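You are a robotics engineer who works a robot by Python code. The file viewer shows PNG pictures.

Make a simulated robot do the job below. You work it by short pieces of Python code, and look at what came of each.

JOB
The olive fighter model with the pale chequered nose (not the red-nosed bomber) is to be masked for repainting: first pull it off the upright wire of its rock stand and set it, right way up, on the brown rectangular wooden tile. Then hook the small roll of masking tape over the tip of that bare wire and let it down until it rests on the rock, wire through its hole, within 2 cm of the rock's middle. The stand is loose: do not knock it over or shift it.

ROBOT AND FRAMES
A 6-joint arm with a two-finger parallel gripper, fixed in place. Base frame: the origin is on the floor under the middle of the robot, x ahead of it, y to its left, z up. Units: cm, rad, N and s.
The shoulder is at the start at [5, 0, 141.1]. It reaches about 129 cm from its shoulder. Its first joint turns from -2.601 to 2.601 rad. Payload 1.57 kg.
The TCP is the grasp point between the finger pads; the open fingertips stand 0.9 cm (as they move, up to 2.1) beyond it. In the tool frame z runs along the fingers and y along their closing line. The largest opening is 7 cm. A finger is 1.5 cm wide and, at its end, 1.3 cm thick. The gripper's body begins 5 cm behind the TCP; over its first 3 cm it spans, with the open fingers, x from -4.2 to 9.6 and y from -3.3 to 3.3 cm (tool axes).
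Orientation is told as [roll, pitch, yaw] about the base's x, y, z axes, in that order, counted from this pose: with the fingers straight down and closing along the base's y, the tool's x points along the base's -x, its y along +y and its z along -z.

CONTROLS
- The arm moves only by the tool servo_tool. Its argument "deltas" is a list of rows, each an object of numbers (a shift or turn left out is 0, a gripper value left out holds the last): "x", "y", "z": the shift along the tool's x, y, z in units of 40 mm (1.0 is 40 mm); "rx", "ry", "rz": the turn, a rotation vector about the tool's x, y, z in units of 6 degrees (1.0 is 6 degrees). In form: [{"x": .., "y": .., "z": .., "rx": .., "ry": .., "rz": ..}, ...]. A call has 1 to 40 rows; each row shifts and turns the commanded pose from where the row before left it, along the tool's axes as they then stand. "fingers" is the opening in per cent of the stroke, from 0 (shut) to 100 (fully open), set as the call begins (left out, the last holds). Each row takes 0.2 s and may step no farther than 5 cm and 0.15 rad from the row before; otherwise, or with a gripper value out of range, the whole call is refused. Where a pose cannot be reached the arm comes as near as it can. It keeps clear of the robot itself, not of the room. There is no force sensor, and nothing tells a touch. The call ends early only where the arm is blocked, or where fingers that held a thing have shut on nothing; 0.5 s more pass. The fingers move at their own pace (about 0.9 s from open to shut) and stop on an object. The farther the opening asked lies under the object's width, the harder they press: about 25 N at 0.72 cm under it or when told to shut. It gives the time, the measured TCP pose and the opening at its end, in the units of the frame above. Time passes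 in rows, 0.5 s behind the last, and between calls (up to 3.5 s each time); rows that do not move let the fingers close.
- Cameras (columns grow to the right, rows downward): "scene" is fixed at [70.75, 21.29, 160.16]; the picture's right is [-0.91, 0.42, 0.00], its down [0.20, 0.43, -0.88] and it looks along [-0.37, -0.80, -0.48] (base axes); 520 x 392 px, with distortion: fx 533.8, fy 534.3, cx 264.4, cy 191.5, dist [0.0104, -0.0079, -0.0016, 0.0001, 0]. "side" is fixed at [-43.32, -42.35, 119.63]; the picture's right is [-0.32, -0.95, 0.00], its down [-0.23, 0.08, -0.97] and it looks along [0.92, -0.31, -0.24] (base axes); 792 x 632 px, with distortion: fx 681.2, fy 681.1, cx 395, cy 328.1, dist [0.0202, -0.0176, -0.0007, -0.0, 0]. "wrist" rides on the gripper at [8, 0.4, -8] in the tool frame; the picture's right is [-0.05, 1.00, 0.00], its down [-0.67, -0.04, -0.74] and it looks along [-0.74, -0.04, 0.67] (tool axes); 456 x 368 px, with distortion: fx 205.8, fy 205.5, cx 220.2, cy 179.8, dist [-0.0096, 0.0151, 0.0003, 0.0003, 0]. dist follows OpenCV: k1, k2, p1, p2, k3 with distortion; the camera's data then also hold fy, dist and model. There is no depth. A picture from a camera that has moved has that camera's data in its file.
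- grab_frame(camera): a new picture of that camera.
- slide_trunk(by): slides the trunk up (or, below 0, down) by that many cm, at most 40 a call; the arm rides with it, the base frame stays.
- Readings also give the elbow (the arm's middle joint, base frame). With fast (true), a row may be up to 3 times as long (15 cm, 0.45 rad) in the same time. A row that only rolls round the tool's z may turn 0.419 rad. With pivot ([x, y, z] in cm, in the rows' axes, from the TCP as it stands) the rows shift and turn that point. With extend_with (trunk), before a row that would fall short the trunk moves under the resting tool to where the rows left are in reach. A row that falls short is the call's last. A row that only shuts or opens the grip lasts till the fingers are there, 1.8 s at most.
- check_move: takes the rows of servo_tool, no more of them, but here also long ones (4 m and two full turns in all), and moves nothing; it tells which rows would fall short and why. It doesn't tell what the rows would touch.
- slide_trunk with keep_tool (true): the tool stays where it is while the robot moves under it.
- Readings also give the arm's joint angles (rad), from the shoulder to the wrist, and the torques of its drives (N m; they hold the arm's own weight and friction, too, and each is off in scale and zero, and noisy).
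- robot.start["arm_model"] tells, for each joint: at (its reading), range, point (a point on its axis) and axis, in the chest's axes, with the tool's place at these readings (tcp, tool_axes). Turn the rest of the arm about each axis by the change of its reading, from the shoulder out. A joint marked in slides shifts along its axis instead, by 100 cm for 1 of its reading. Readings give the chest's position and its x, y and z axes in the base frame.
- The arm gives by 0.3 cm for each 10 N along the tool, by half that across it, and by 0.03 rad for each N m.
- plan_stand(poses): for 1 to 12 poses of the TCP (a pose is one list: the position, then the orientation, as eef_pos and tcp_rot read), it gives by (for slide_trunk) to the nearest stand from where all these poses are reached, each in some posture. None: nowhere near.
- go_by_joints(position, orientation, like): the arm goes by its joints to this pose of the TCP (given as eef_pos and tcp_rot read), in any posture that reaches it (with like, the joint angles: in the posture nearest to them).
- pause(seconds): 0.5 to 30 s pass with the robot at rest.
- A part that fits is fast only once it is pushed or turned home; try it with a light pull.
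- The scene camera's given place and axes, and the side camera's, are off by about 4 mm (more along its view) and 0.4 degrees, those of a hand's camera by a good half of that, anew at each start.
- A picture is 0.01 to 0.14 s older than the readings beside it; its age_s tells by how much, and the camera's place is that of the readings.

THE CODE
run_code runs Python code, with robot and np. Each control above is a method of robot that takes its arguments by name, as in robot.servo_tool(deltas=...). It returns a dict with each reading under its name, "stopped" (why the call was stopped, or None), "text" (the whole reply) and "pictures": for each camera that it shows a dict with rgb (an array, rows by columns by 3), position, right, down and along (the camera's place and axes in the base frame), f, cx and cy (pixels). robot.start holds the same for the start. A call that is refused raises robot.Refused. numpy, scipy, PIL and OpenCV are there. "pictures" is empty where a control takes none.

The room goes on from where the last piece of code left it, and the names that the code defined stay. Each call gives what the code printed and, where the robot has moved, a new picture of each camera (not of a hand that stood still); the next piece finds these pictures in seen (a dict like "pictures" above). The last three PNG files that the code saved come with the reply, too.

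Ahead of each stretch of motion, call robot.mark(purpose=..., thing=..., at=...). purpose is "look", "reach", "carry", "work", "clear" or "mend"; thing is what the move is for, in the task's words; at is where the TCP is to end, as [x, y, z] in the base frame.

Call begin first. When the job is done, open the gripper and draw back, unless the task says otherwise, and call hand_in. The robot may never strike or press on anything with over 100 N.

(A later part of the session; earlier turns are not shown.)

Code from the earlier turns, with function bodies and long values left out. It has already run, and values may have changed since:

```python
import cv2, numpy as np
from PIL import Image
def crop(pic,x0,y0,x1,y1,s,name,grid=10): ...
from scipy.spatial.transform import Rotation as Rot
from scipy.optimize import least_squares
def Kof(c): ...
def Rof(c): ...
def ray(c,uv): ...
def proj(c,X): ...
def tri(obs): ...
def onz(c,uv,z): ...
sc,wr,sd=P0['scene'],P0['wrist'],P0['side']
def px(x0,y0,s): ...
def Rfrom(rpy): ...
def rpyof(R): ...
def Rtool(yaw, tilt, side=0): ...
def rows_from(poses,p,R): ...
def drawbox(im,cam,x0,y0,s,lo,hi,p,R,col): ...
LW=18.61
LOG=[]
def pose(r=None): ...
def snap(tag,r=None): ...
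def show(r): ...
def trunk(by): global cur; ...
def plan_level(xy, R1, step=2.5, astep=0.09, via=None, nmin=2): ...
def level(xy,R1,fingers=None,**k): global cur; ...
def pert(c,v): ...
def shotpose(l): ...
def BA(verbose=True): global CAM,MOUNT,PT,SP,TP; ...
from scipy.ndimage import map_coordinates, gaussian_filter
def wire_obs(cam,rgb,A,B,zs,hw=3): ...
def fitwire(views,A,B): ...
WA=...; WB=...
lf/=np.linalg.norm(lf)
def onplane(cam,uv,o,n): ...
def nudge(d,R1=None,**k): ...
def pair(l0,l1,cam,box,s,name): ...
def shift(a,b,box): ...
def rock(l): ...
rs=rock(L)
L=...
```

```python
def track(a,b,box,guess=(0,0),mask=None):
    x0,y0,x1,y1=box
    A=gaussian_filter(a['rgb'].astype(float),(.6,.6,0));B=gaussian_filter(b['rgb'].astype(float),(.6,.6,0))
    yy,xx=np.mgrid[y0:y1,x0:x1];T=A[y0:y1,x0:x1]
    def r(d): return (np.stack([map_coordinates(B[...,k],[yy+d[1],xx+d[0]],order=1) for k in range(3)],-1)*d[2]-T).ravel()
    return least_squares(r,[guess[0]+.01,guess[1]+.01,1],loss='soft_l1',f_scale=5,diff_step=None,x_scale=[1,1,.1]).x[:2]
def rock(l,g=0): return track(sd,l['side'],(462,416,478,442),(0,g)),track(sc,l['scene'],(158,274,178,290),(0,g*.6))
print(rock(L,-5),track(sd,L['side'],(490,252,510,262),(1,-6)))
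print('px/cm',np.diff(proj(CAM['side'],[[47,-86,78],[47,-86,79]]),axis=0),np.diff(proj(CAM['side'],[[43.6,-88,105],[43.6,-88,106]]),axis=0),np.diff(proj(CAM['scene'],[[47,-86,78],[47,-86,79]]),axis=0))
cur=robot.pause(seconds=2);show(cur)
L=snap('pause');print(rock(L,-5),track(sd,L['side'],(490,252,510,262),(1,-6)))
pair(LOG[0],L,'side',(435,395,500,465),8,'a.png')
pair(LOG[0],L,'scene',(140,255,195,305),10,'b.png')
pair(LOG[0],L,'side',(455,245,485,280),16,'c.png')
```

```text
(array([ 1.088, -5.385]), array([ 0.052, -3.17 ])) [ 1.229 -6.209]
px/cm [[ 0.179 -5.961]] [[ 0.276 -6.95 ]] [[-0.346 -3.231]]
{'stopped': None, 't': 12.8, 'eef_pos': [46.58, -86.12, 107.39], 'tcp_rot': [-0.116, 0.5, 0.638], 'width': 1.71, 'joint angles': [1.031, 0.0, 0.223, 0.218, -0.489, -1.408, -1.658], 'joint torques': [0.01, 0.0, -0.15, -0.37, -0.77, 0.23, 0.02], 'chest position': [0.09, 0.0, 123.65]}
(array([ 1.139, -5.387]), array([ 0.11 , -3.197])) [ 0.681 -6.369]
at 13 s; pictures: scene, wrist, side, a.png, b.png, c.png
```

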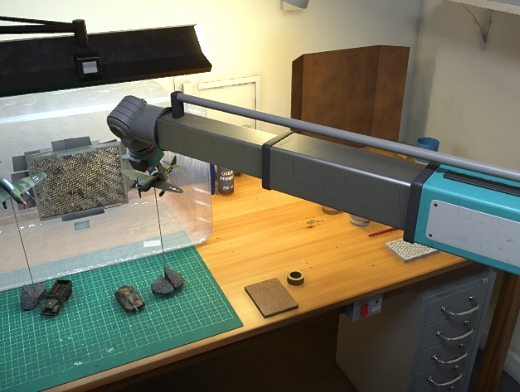

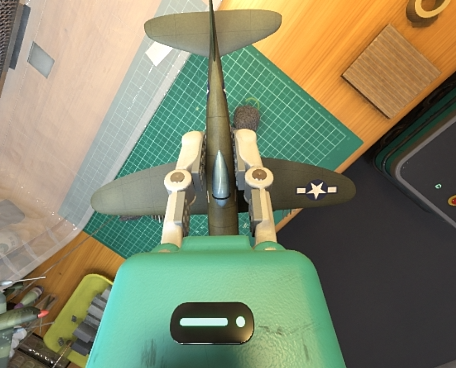

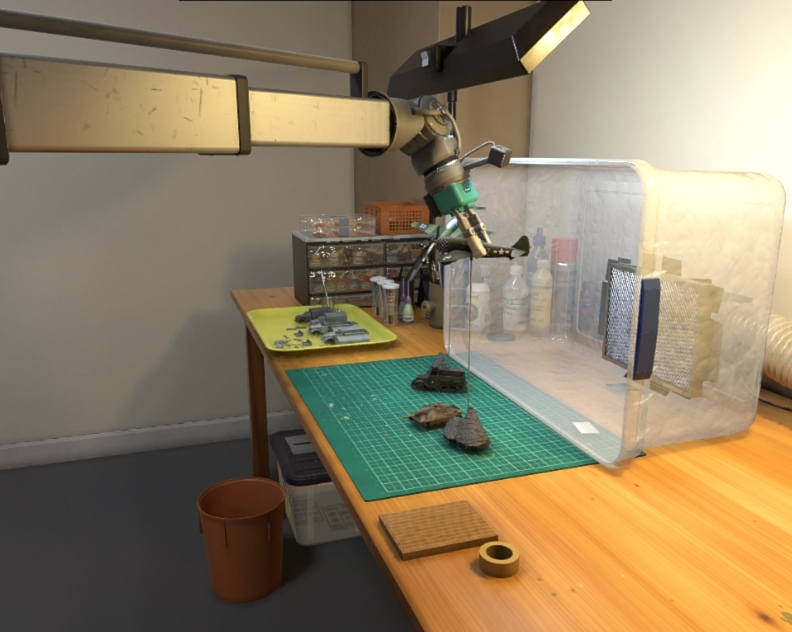

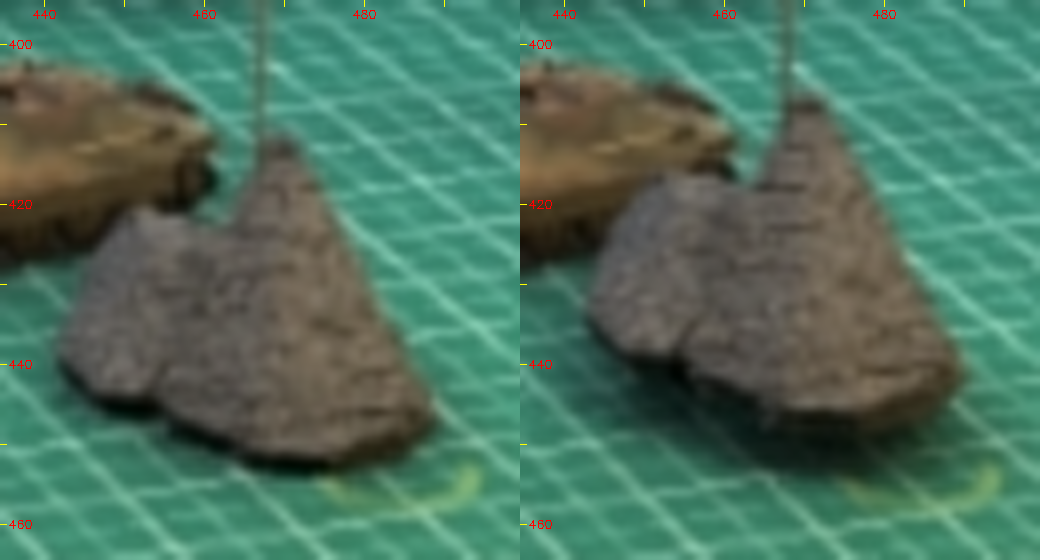

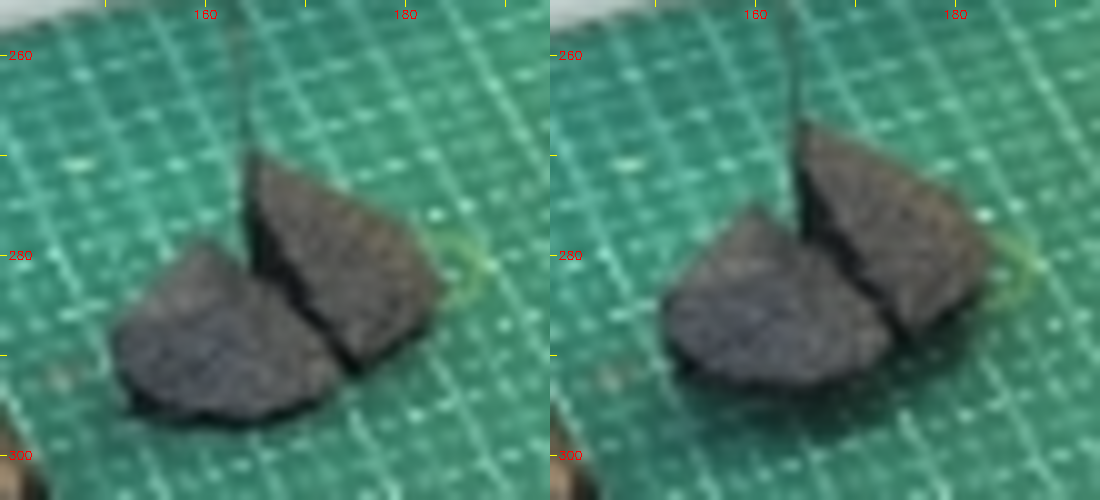

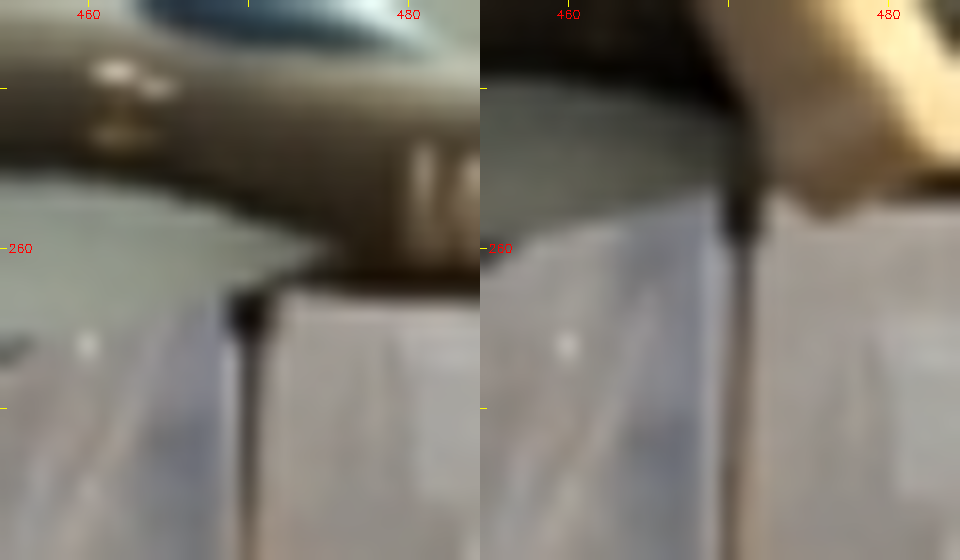

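```python
p,R=pose()
for dz in [-.2,-.4,-.9,1,2,3]:
    print(dz,robot.check_move(deltas=rows_from([(p+[0,0,dz],R)],p,R))['text'][:200])
for l in LOG: print(l['tag'],l['r']['joint torques'],l['r']['elbow'],l['r']['trunk travel left (down, up)'])
print(cur['text'])
```

```text
-0.2 every row is in reach
-0.4 would fall short: row 1 (row 1: the arm can't take that pose from this posture; short by 0.4 cm and 0.0 rad; no clear posture reaches the last pose from here; it does with the tool turned by [-0.017, 
-0.9 would fall short: row 1 (row 1: the arm can't take that pose from this posture; short by 0.9 cm and 0.0 rad; no clear posture reaches the last pose from here; with extend_with the robot looks for a pl
1 would fall short: row 1 (row 1: the arm can't take that pose from this posture; short by 1.0 cm and 0.0 rad; no clear posture reaches the last pose from here; it does with the tool turned by [-0.192, 
2 would fall short: row 1 (row 1: the arm can't take that pose from this posture; short by 2.0 cm and 0.0 rad; no clear posture reaches the last pose from here; it does with the tool turned by [0.017, 0
3 would fall short: row 1 (row 1: the arm can't take that pose from this posture; short by 3.1 cm and 0.0 rad; no clear posture reaches the last pose from here; it does with the tool turned by [-0.175, 
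start [-0.01, -0.02, 0.1, -0.1, -0.02, 0.0, 0.02] [26.43, -49.53, 141.1] [-90.6, 6.4]
low [0.37, 0.0, -0.05, 0.08, -0.04, -0.01, -0.01] [26.73, -49.63, 126.37] [-75.8, 21.2]
way1 [-0.14, 0.0, -0.14, -0.21, -0.87, 0.15, 0.06] [46.4, -65.28, 126.26] [-75.8, 21.2]
over [0.43, -0.01, -0.07, -0.12, -0.68, 0.3, 0.02] [47.59, -70.17, 126.51] [-75.8, 21.2]
down [-0.03, -0.02, 0.02, 0.09, -0.59, 0.18, 0.01] [47.04, -70.41, 122.73] [-72.2, 24.8]
grip [0.63, -0.01, -0.3, 0.0, -0.56, 0.14, 0.02] [47.36, -70.52, 122.61] [-72.2, 24.8]
pull1 [-0.08, -0.02, -0.05, -0.06, -0.83, 0.26, 0.02] [47.19, -70.78, 123.7] [-73.1, 23.9]
pause [0.01, 0.0, -0.15, -0.37, -0.77, 0.23, 0.02] [47.19, -70.78, 123.7] [-73.1, 23.9]
t: 12.8
eef_pos: [46.58, -86.12, 107.39]
tcp_rot: [-0.116, 0.5, 0.638]
width: 1.71
joint angles: [1.031, 0.0, 0.223, 0.218, -0.489, -1.408, -1.658]
joint torques: [0.01, 0.0, -0.15, -0.37, -0.77, 0.23, 0.02]
elbow: [47.19, -70.78, 123.7]
trunk travel left (down, up): [-73.1, 23.9]
chest position: [0.09, 0.0, 123.65]
chest axes: [[1.0, 0.0, -0.0001], [0.0, 1.0, 0.0002], [0.0001, -0.0002, 1.0]]
at 13 s; pictures: scene, wrist, side
```

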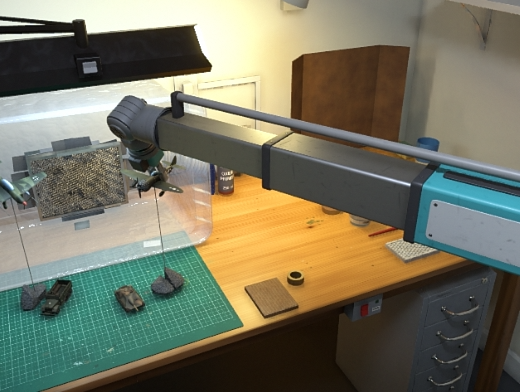

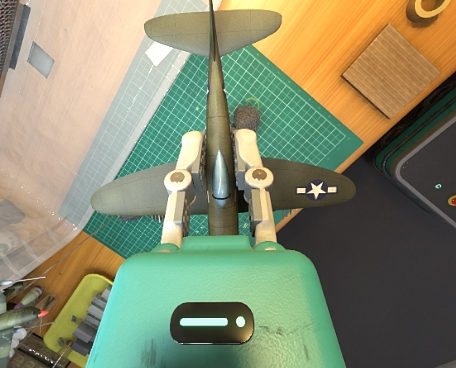

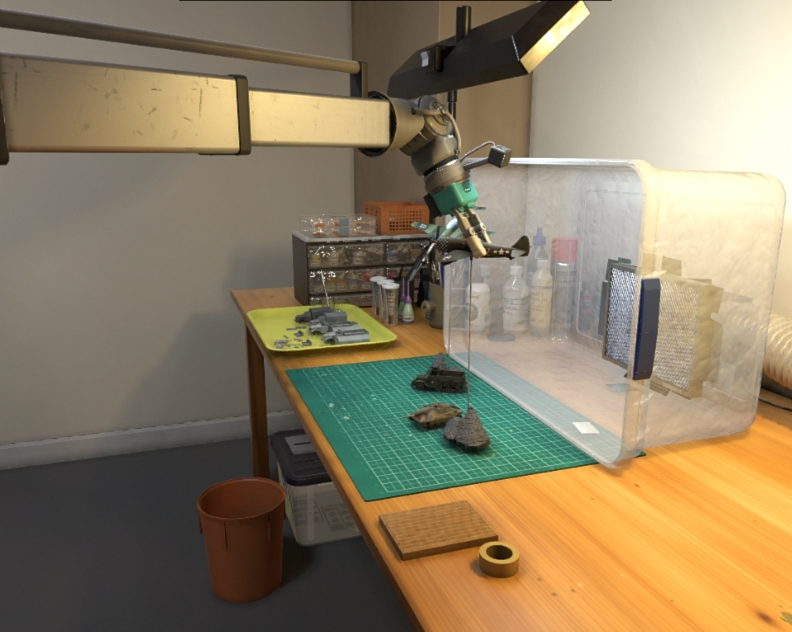

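```python
robot.mark(purpose='mend',thing='rock stand',at=(pose()[0]+[0,0,-.92]).tolist())
trunk(-0.92);L=snap('back');print(rock(L),track(sd,L['side'],(490,252,510,262),(1,0)))
SOCK=np.array([47.76,-85.45,104.6])
def about(point,rotvecs,**kw):
    # cumulative base-frame turns (deg) about a point
    global cur
    p,R=pose();p=p+(shotpose(LOG[-1])[0]-LOG[-1]['p'])
    ps=[]
    for v in rotvecs:
        M=Rot.from_rotvec(v,degrees=True).as_matrix();ps.append((point+M@(p-point),M@R))
    cur=robot.servo_tool(deltas=rows_from(ps,p,R),**kw);show(cur)
robot.mark(purpose='work',thing='olive fighter model',at=pose()[0].tolist())
about(SOCK,[[0,0,k] for k in (1.5,4,7,10,12)])
L=snap('twist');print(rock(L))
pair(LOG[0],L,'side',(435,395,500,465),8,'a.png')
pair(LOG[0],L,'scene',(140,255,195,305),10,'b.png')
pair(LOG[0],L,'side',(420,200,540,465),4,'c.png')
```

```text
{'stopped': None, 't': 13.5, 'eef_pos': [46.64, -86.14, 106.48], 'tcp_rot': [-0.114, 0.499, 0.639], 'width': 1.71, 'joint angles': [1.031, 0.0, 0.223, 0.218, -0.487, -1.408, -1.658], 'joint torques': [0.04, 0.01, 0.02, -0.06, -0.73, 0.28, -0.01], 'chest position': [0.03, 0.0, 122.73]}
(array([0.733, 0.024]), array([ 0.2  , -0.244])) [ 0.612 -0.07 ]
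{'stopped': None, 't': 15.0, 'eef_pos': [46.76, -86.32, 106.61], 'tcp_rot': [-0.122, 0.499, 0.848], 'width': 1.71, 'joint angles': [1.04, 0.0, 0.216, 0.211, -0.443, -1.304, -1.859], 'joint torques': [0.21, 0.01, -0.29, -0.2, -0.6, 0.3, -0.01], 'chest position': [0.05, -0.02, 122.75]}
(array([0.943, 0.221]), array([ 0.206, -0.798]))
at 15 s; pictures: scene, wrist, side, a.png, b.png, c.png
```

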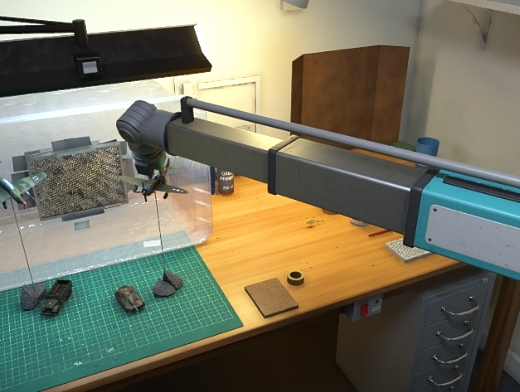

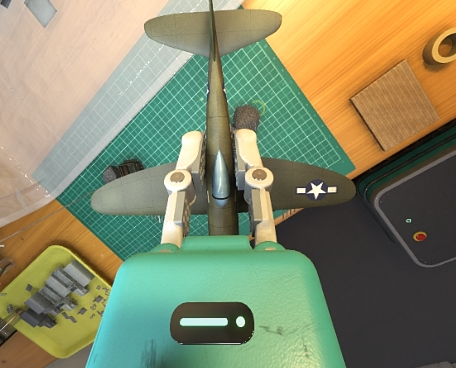

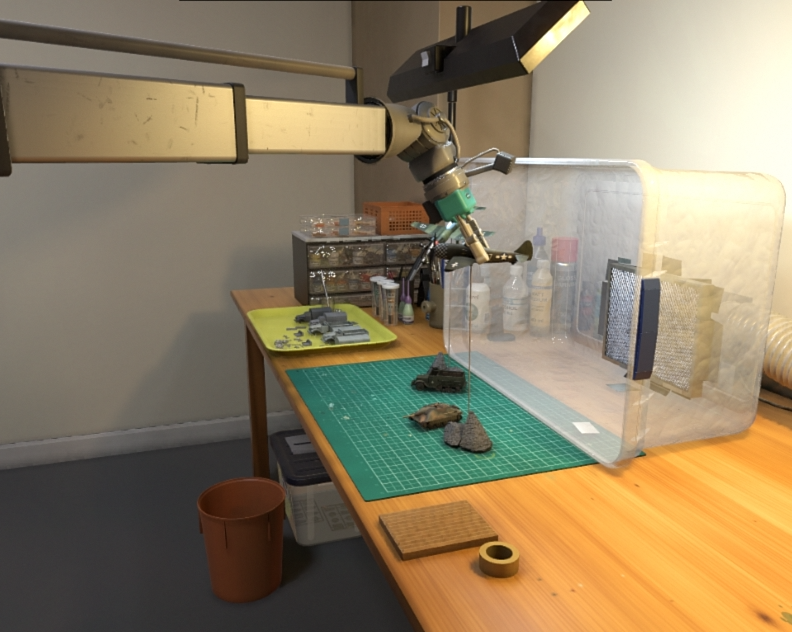

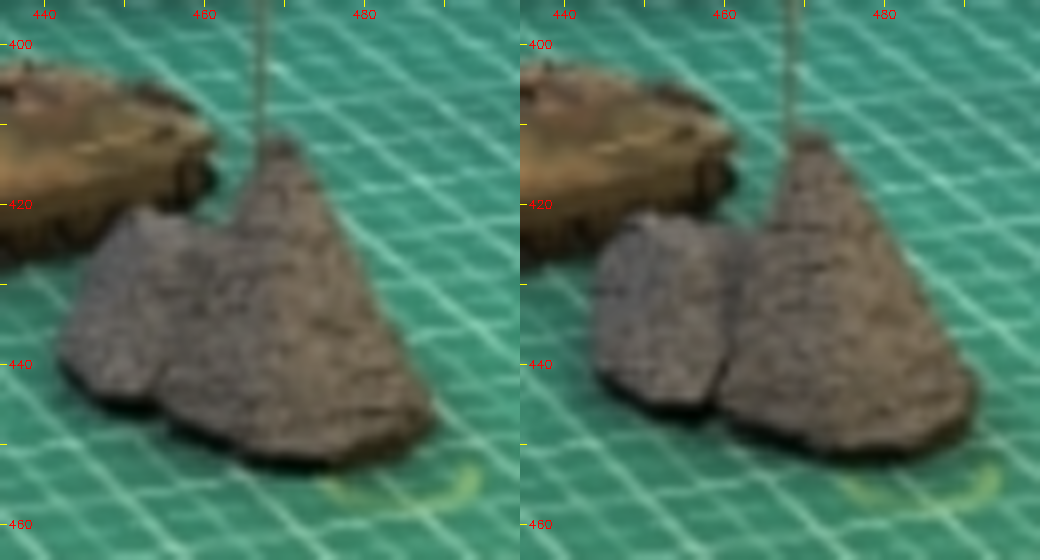

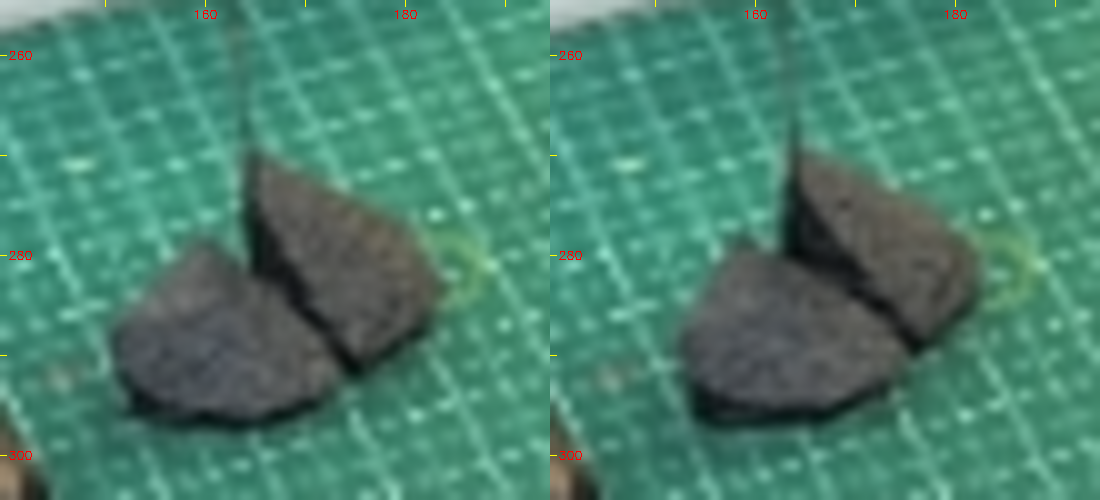

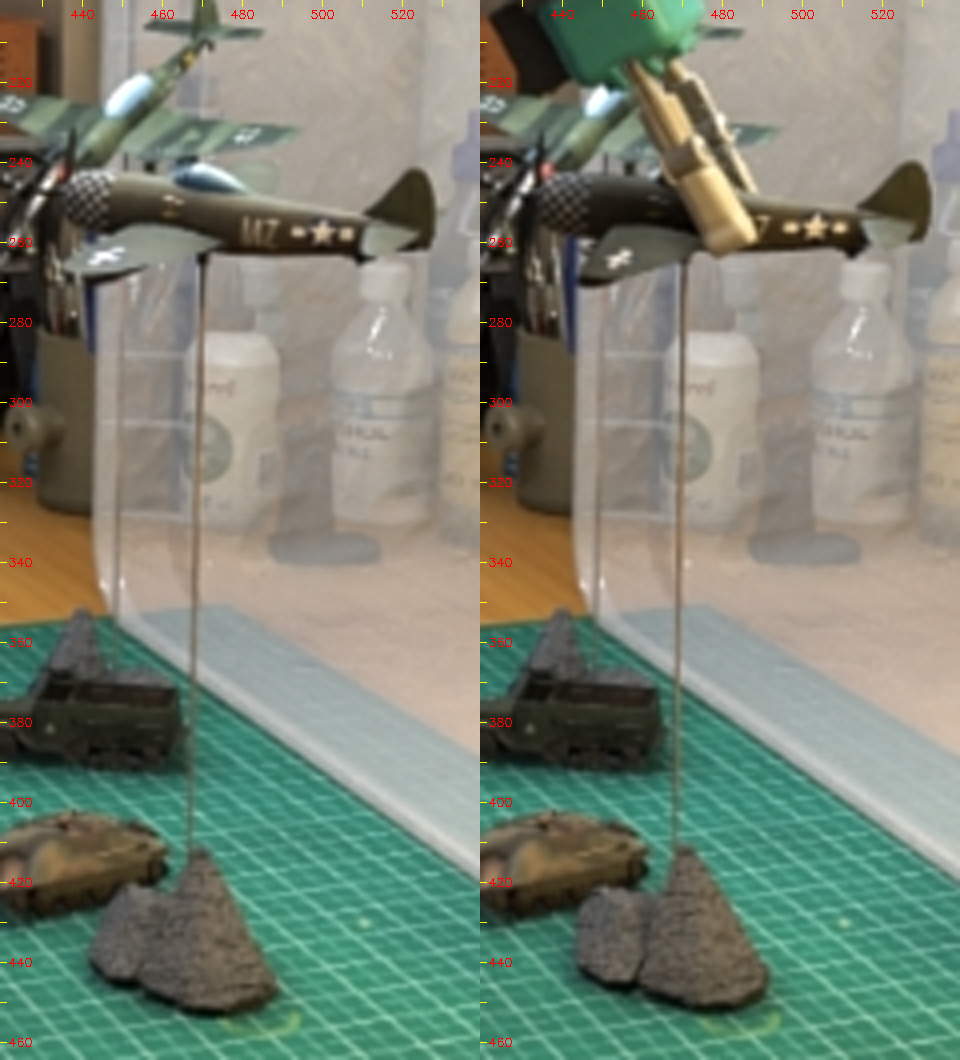

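```python
def wcam(l,pR=None):
    p,R=pR or shotpose(l);cc=dict(l['wrist']);cc['position']=p+R@MOUNT[0];cc['right'],cc['down'],cc['along']=MOUNT[1]@R.T;return cc
gx,gy,gz=np.meshgrid(np.arange(42,54,.1),np.arange(-91,-80,.1),np.arange(75.4,82,.1),indexing='ij')
V=np.c_[gx.ravel(),gy.ravel(),gz.ravel()];keep=np.ones(len(V),bool)
for cam,rgb in [(CAM['side'],sd['rgb']),(CAM['scene'],sc['rgb'])]+[(CAM[i],LOG[i]['wrist']['rgb']) for i in range(4)]:
    r=gaussian_filter(rgb.astype(float),(.5,.5,0));g=(r[...,1]-r[...,0])
    u=proj(cam,V[keep]);keep[keep]=map_coordinates(g,u[:,::-1].T,order=1)<24
K3=keep.reshape(gx.shape);H=np.where(K3,gz,75.3).max(2)
print('vol',keep.sum()*.001,'centroid',V[keep].mean(0),'bbox',V[keep].min(0),V[keep].max(0))
im=cv2.applyColorMap(np.clip((H.T[::-1]-75.3)/5.5*255,0,255).astype(np.uint8),cv2.COLORMAP_JET)[...,::-1]
im=cv2.resize(im,None,fx=8,fy=8,interpolation=cv2.INTER_NEAREST).copy()
for i in range(5,120,10):
    for j in range(5,110,10):
        if H[i,j]>75.35: cv2.putText(im,'%.1f'%H[i,j],(i*8-15,(109-j)*8+8),0,.45,(0,0,0),1)
cv2.circle(im,(int((47.4-42)*80),int((-80.1+85.3)*80)),6,(255,255,255),-1)
Image.fromarray(im).save('a.png')
```

```text
vol 149.276 centroid [ 47.25  -84.158  77.699] bbox [ 43.1 -88.8  75.4] [ 52.1 -80.1  81.9]
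at 15 s; pictures: a.png
```

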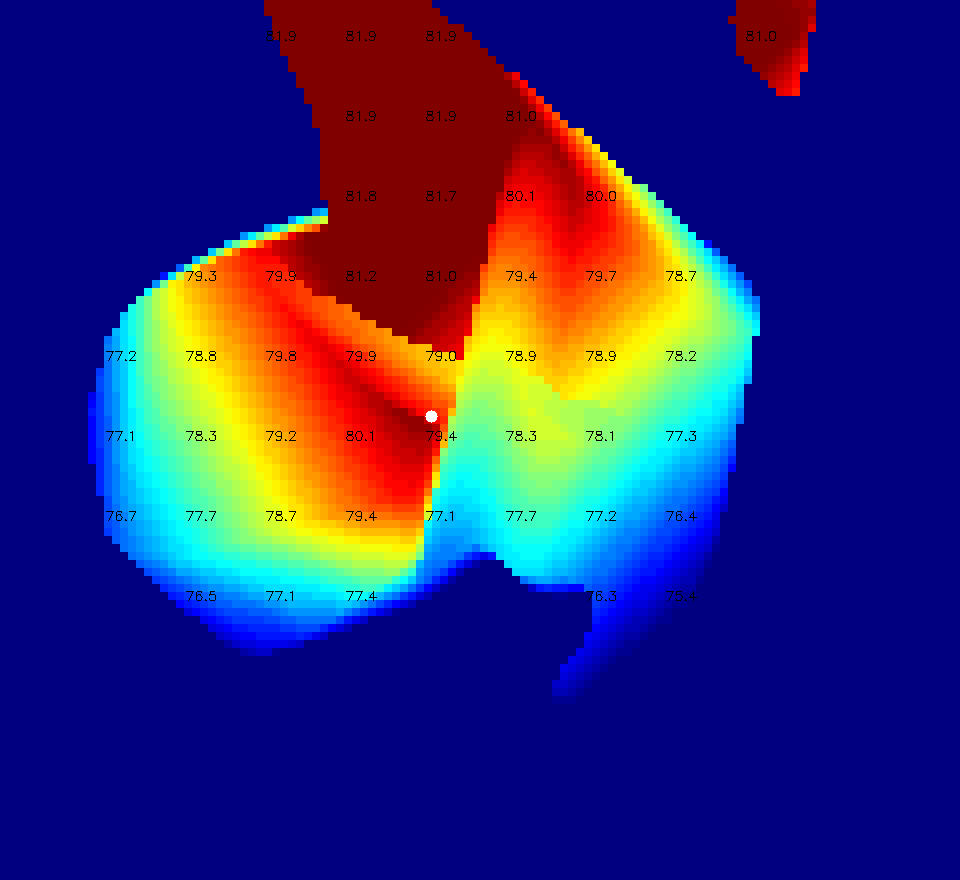

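```python
robot.mark(purpose='mend',thing='rock stand',at=[46.6,-86.1,106.4])
trunk(-0.12);L=snap('press')
about(np.array([47.55,-85.4,104.6]),[[0,0,-k] for k in (1.5,4,7,10,12)])
L=snap('twistback');print(rock(L),track(sd,L['side'],(490,252,510,262),(1,0)))
pair(LOG[0],L,'side',(435,395,500,465),8,'a.png')
pair(LOG[0],L,'scene',(140,255,195,305),10,'b.png')
pair(LOG[0],L,'side',(420,200,540,465),4,'c.png')
```

```text
{'stopped': None, 't': 15.5, 'eef_pos': [46.59, -86.2, 106.4], 'tcp_rot': [-0.124, 0.501, 0.848], 'width': 1.71, 'joint angles': [1.04, 0.0, 0.216, 0.211, -0.445, -1.302, -1.857], 'joint torques': [-0.44, 0.01, -0.97, -0.99, 0.06, -0.19, 0.03], 'chest position': [-0.08, 0.15, 122.64]}
{'stopped': None, 't': 17.0, 'eef_pos': [46.58, -86.13, 106.5], 'tcp_rot': [-0.117, 0.499, 0.645], 'width': 1.71, 'joint angles': [1.031, 0.0, 0.223, 0.218, -0.487, -1.405, -1.665], 'joint torques': [0.23, -0.01, 0.18, -0.1, -0.49, 0.19, 0.08], 'chest position': [0.04, -0.05, 122.54]}
(array([0.072, 0.579]), array([ 1.551, -0.113])) [ 0.745 -0.241]
at 17 s; pictures: scene, wrist, side, a.png, b.png, c.png
```

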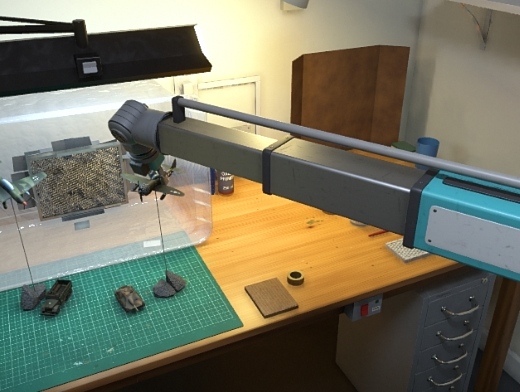

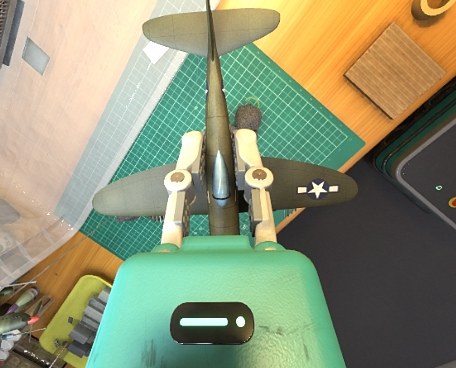

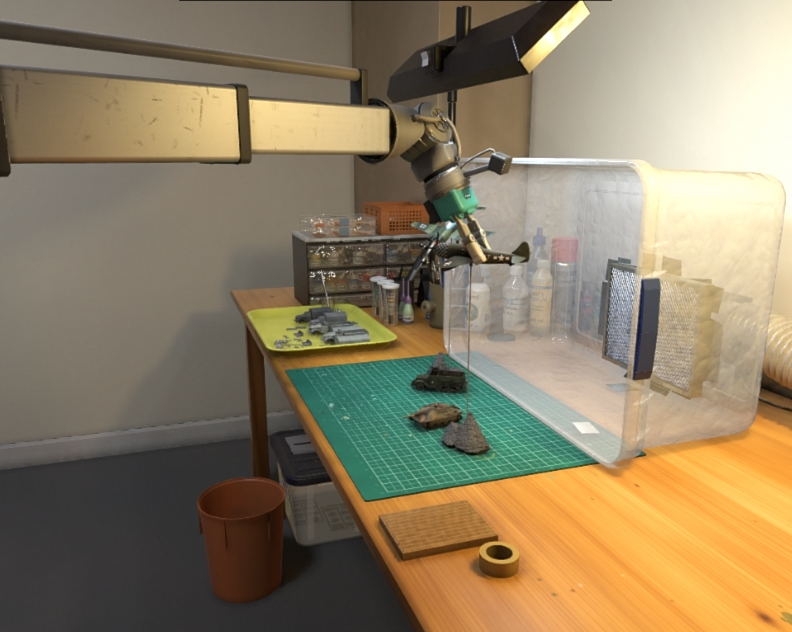

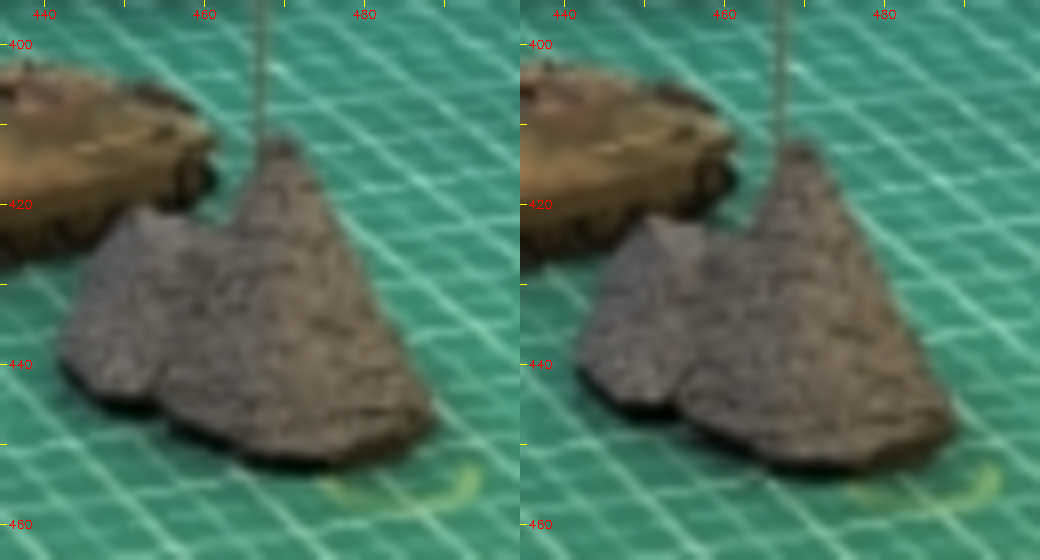

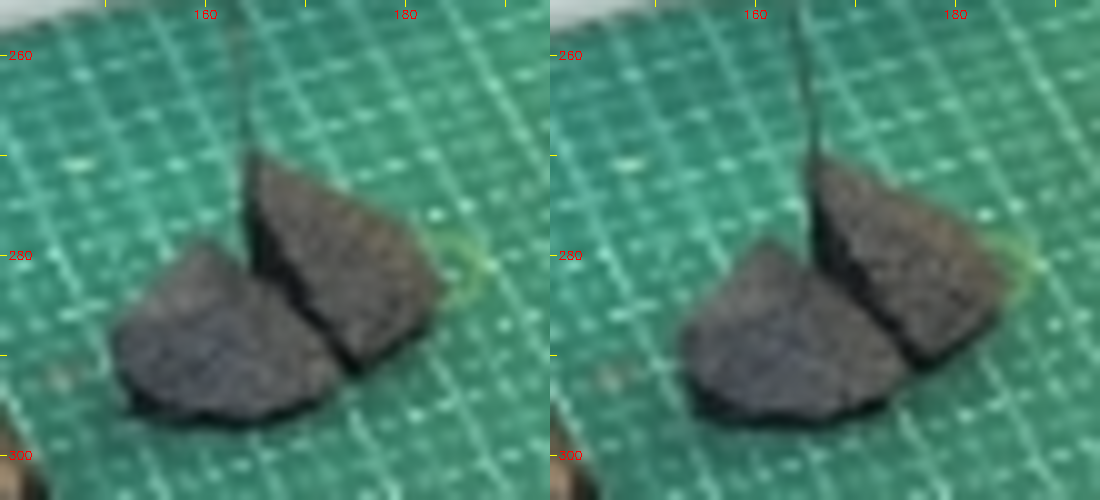

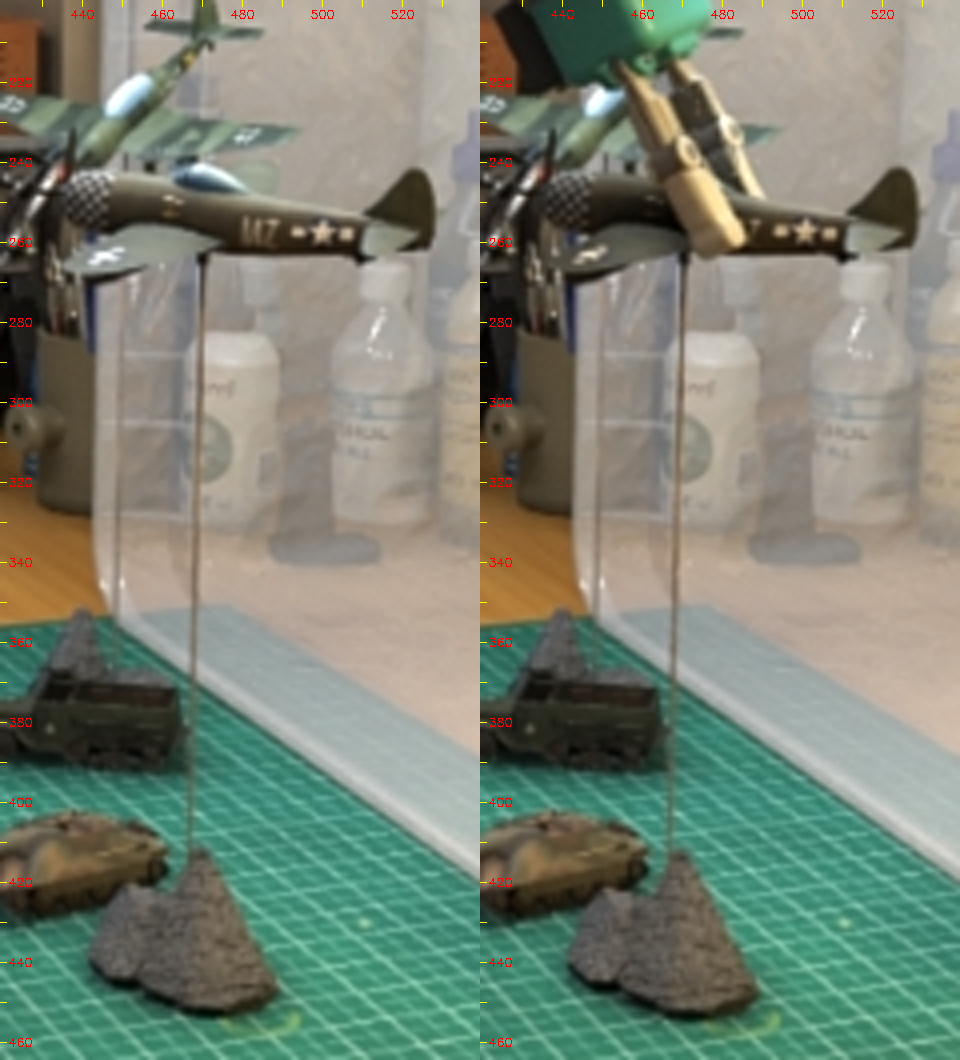

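```python
robot.mark(purpose='work',thing='olive fighter model',at=(pose()[0]+[0,0,2.5]).tolist())
trunk(2.5);L=snap('pull3')
print(rock(L),rock(L,-14))
pair(LOG[0],L,'side',(420,200,540,465),4,'c.png')
```

```text
{'stopped': None, 't': 17.8, 'eef_pos': [46.58, -86.04, 108.88], 'tcp_rot': [-0.12, 0.5, 0.644], 'width': 1.71, 'joint angles': [1.031, 0.0, 0.223, 0.218, -0.487, -1.403, -1.663], 'joint torques': [0.4, -0.03, -0.37, -0.3, -0.79, 0.27, -0.01], 'chest position': [0.1, 0.03, 125.17]}
(array([0.559, 0.056]), array([ 0.281, -8.45 ])) (array([  1.554, -14.392]), array([ 0.281, -8.45 ]))
at 18 s; pictures: scene, wrist, side, c.png
```

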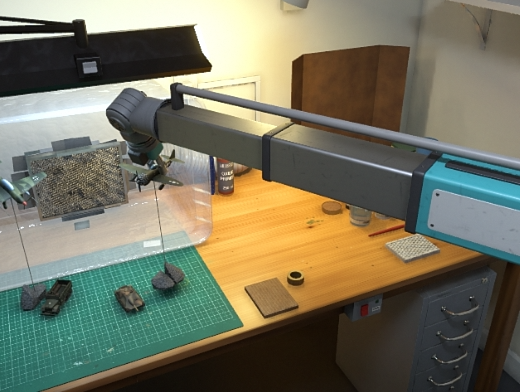

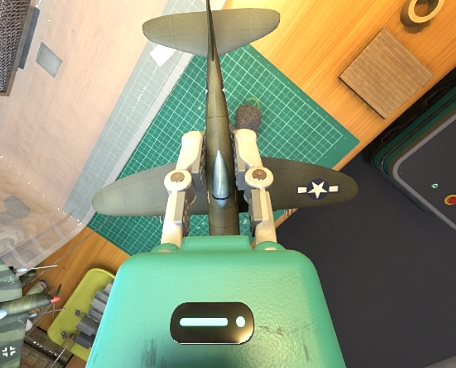

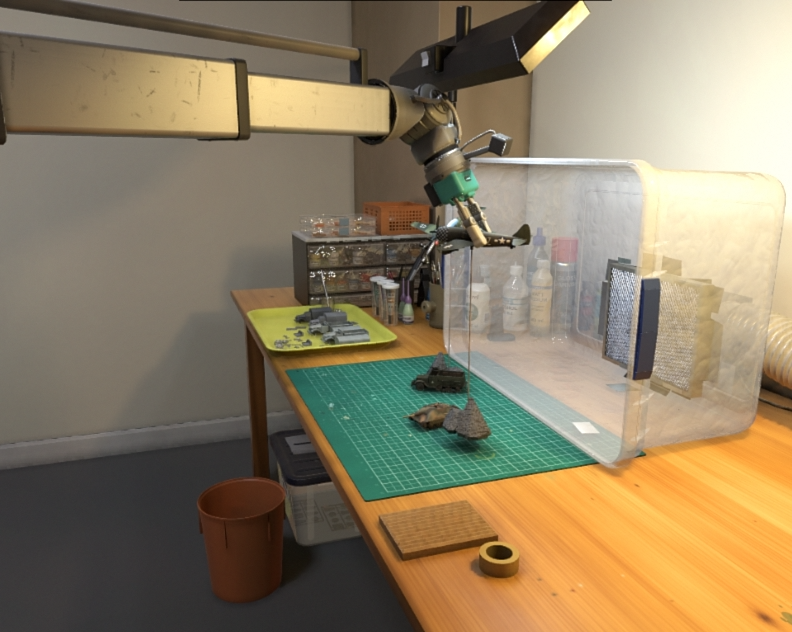

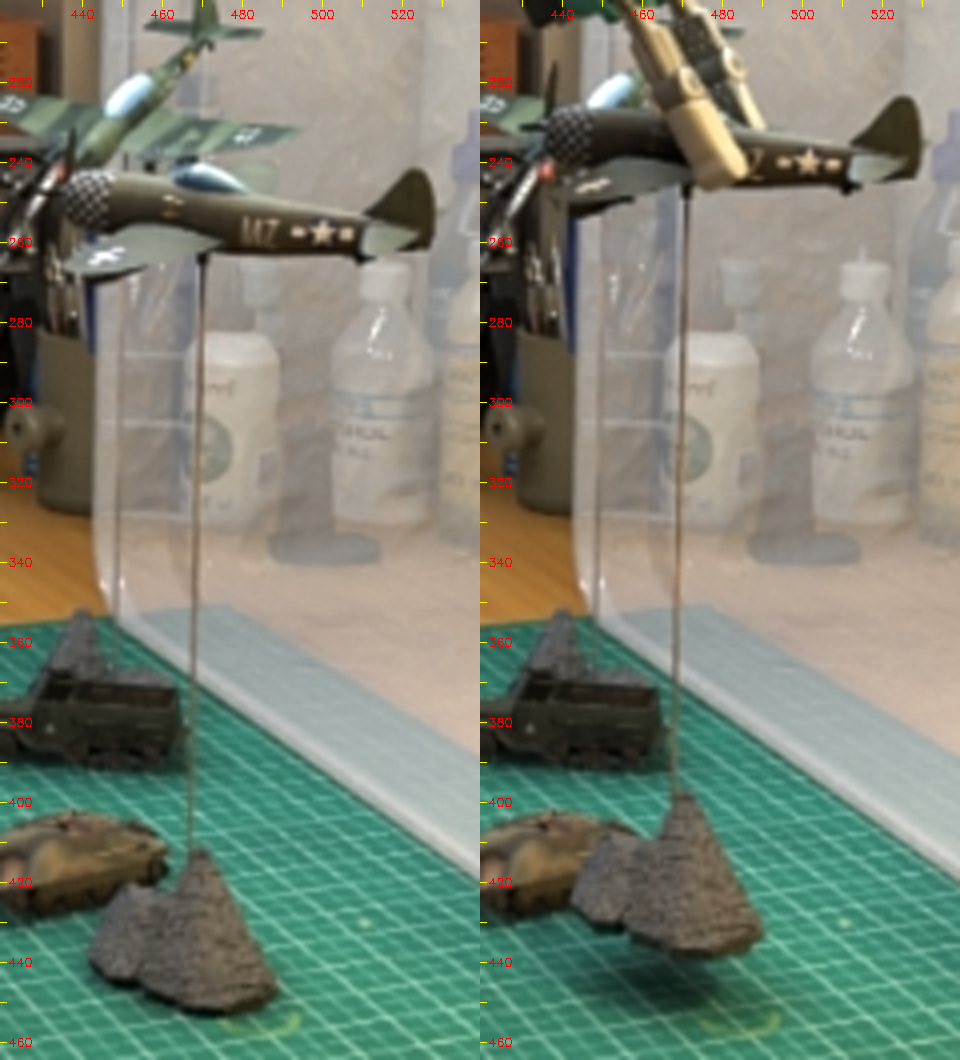

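```python
robot.mark(purpose='mend',thing='rock stand',at=(pose()[0]+[0,0,-1.9]).tolist())
p,R=pose()
cur=robot.servo_tool(deltas=rows_from([(p+[0,0,-1.9],R)],p,R));print(cur['text'])
L=snap('servo down');print(rock(L,-3),rock(L,-14))
```

```text
t: 18.0
eef_pos: [46.49, -86.11, 108.8]
tcp_rot: [-0.12, 0.501, 0.644]
width: 1.71
joint angles: [1.031, 0.0, 0.223, 0.218, -0.487, -1.403, -1.663]
joint torques: [0.16, -0.01, -0.43, -0.24, -0.82, 0.26, 0.02]
elbow: [47.21, -70.21, 125.36]
out of reach, approached as far as the arm can: row 1 (row 1: the arm can't take that pose from this posture; short by 1.9 cm and 0.0 rad)
joints allow a turn about the tool's z of: [4.538, -1.222]
trunk travel left (down, up): [-74.6, 22.4]
chest position: [0.09, 0.01, 125.06]
chest axes: [[1.0, 0.0, -0.0001], [0.0, 1.0, 0.0002], [0.0001, -0.0002, 1.0]]
(array([ 0.757, -5.575]), array([ 0.39 , -8.502])) (array([  1.588, -14.415]), array([ 0.39 , -8.502]))
at 18 s; pictures: scene, wrist, side
```

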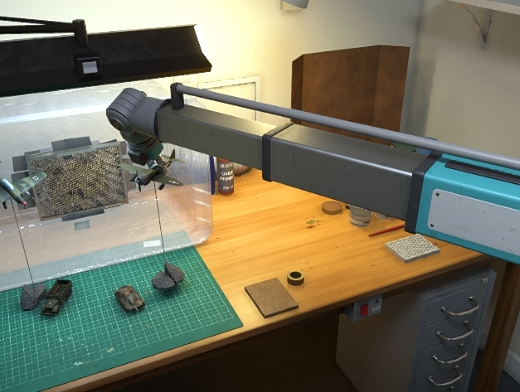

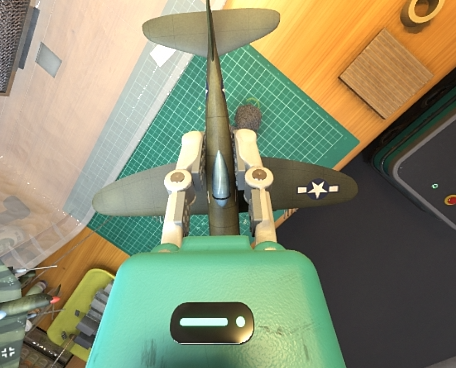

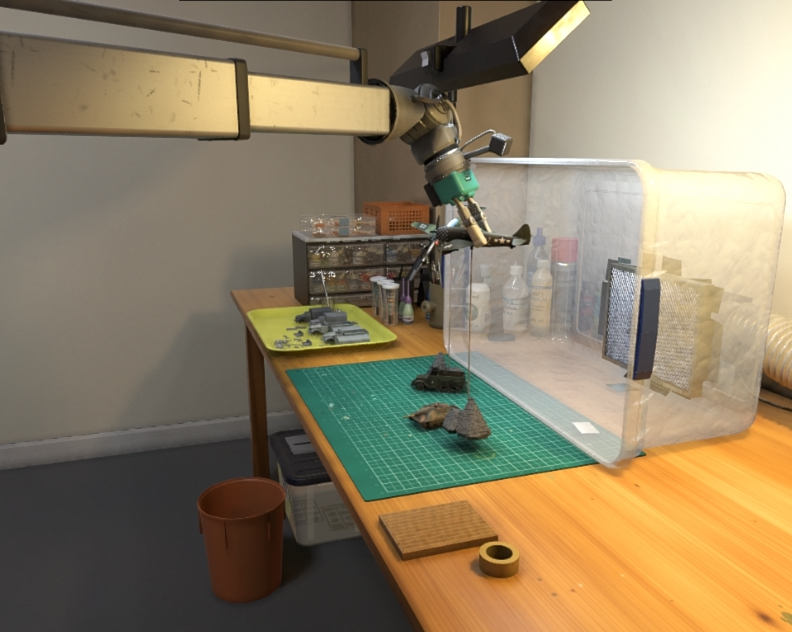

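```python
def rock3(l,g=0):
    a,b=rock(l,g);X0=np.array([46.5,-85.6,78.])
    f=lambda d:np.r_[proj(CAM['side'],X0+d)[0]-proj(CAM['side'],X0)[0]-a,(proj(CAM['scene'],X0+d)[0]-proj(CAM['scene'],X0)[0]-b)*[1,.5]]
    return least_squares(f,[0.01,0.01,0.01]).x
print(rock3(L,-14))
trunk(-1.95);L=snap('near');d=rock3(L,-3);print(d)
pair(LOG[0],L,'side',(420,200,540,465),4,'c.png')
print(track(sd,L['side'],(490,252,510,262),(1,-3)))
fitwire([(CAM['side'],L['side']['rgb'],np.arange(82,103.5,1)),(CAM['scene'],L['scene']['rgb'],np.arange(82,102,1))],WA,WB)
fitwire([(CAM['side'],sd['rgb'],np.arange(82,103.5,1)),(CAM['scene'],sc['rgb'],np.arange(82,102,1))],WA,WB)
```

```text
[-0.326 -0.039  2.514]
{'stopped': None, 't': 18.9, 'eef_pos': [46.59, -86.08, 107.03], 'tcp_rot': [-0.12, 0.5, 0.644], 'width': 1.71, 'joint angles': [1.031, 0.0, 0.223, 0.216, -0.485, -1.403, -1.663], 'joint torques': [0.22, -0.01, -0.03, -0.21, -0.7, 0.24, -0.02], 'chest position': [0.07, 0.04, 123.08]}
[-0.39   0.076  0.564]
[ 0.815 -3.787]
[ 47.046 -85.228  80.   ] [ 47.641 -85.369 104.   ] 0.014849384240363452
[ 47.371 -85.325  80.   ] [ 47.762 -85.399 104.   ] 0.020010825080570564
at 19 s; pictures: scene, wrist, side, c.png
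```

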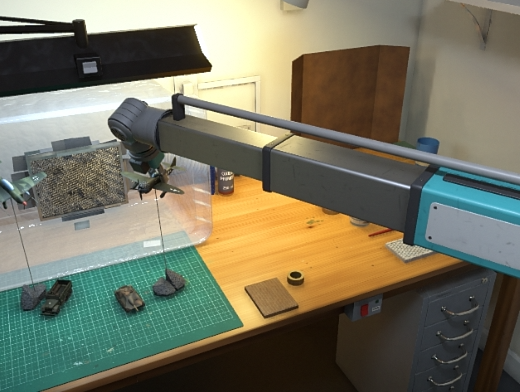

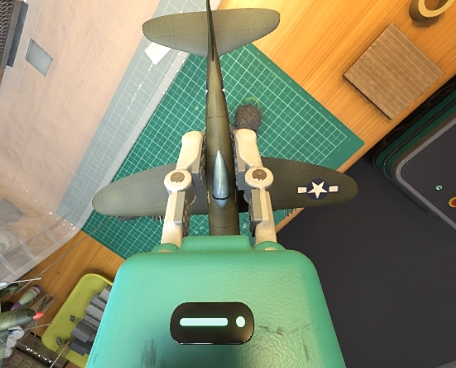

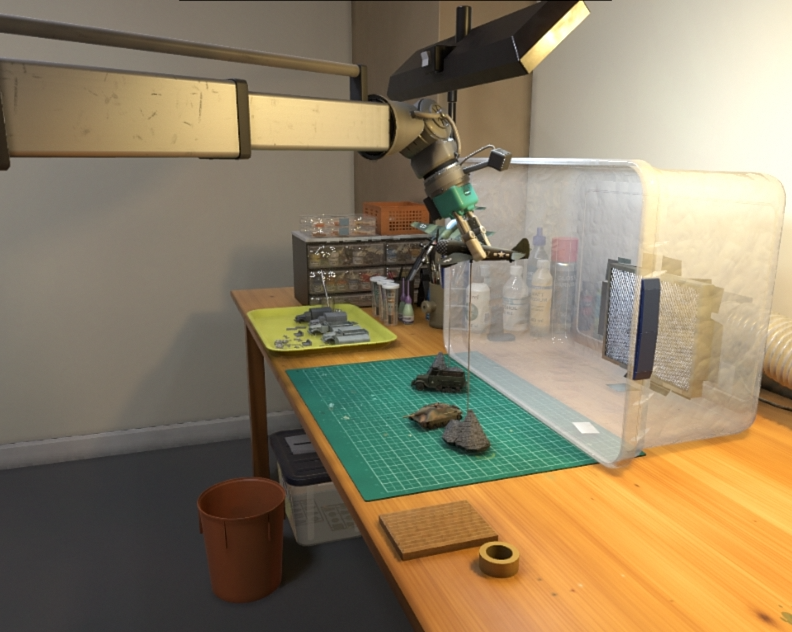

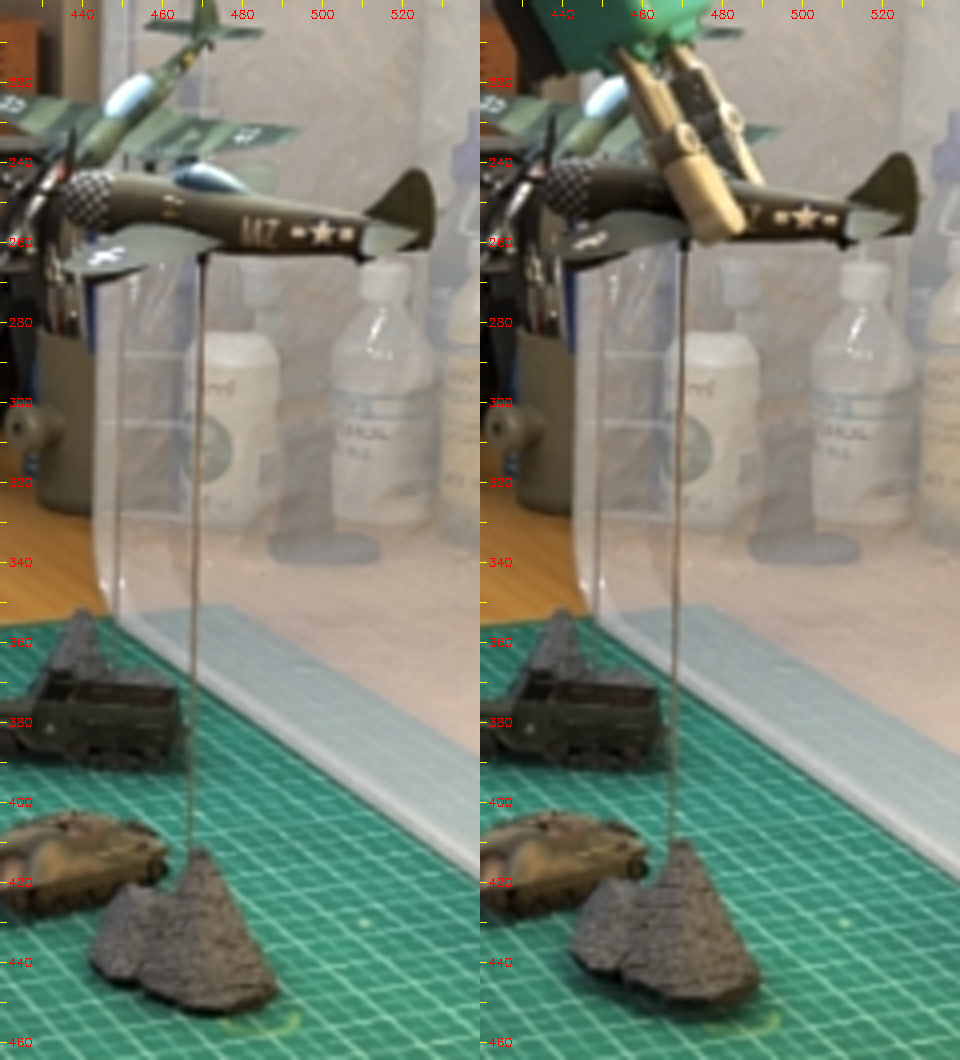

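```python
def tilt_rows(seq,pivot):
    p,R=pose();W=p-R[:,2]*LW;ps=[]
    for v,t in seq:
        M=Rot.from_rotvec(v,degrees=True).as_matrix();W1=pivot+M@(W-pivot)+np.array([*t,0]);W1[2]=W[2];Q=M@R;ps.append((W1+Q[:,2]*LW,Q))
    return rows_from(ps,p,R)
ax=np.array([-0.8,0.6,0]);piv=np.array([47.2,-85.3,88.])
t=[0.28,-0.06]
seq=[(ax*4,t),(ax*-1,t),(ax*4,t),(ax*-1,t),(ax*4,t),([-.5,-2,0],[0,0]),([-.5,-2,0],[0,0]),([-.15,-.5,0],t)]
rows=tilt_rows(seq,piv);print(robot.check_move(deltas=rows)['text'])
robot.mark(purpose='work',thing='olive fighter model',at=pose()[0].tolist())
cur=robot.servo_tool(deltas=rows,fast=True);show(cur)
L=snap('wiggle');print(rock3(L,-3),rock3(L,0))
pair(LOG[0],L,'side',(420,200,540,465),4,'c.png')
```

```text
every row is in reach
{'stopped': None, 't': 21.0, 'eef_pos': [46.75, -86.13, 106.9], 'tcp_rot': [-0.125, 0.491, 0.638], 'width': 1.71, 'joint angles': [1.031, 0.0, 0.223, 0.218, -0.48, -1.398, -1.658], 'joint torques': [0.39, 0.01, -0.24, -0.21, -0.6, 0.33, 0.02], 'chest position': [0.06, 0.04, 123.04]}
[ 0.03  -0.732  0.011] [ 0.03  -0.732  0.011]
at 21 s; pictures: scene, wrist, side, c.png
```

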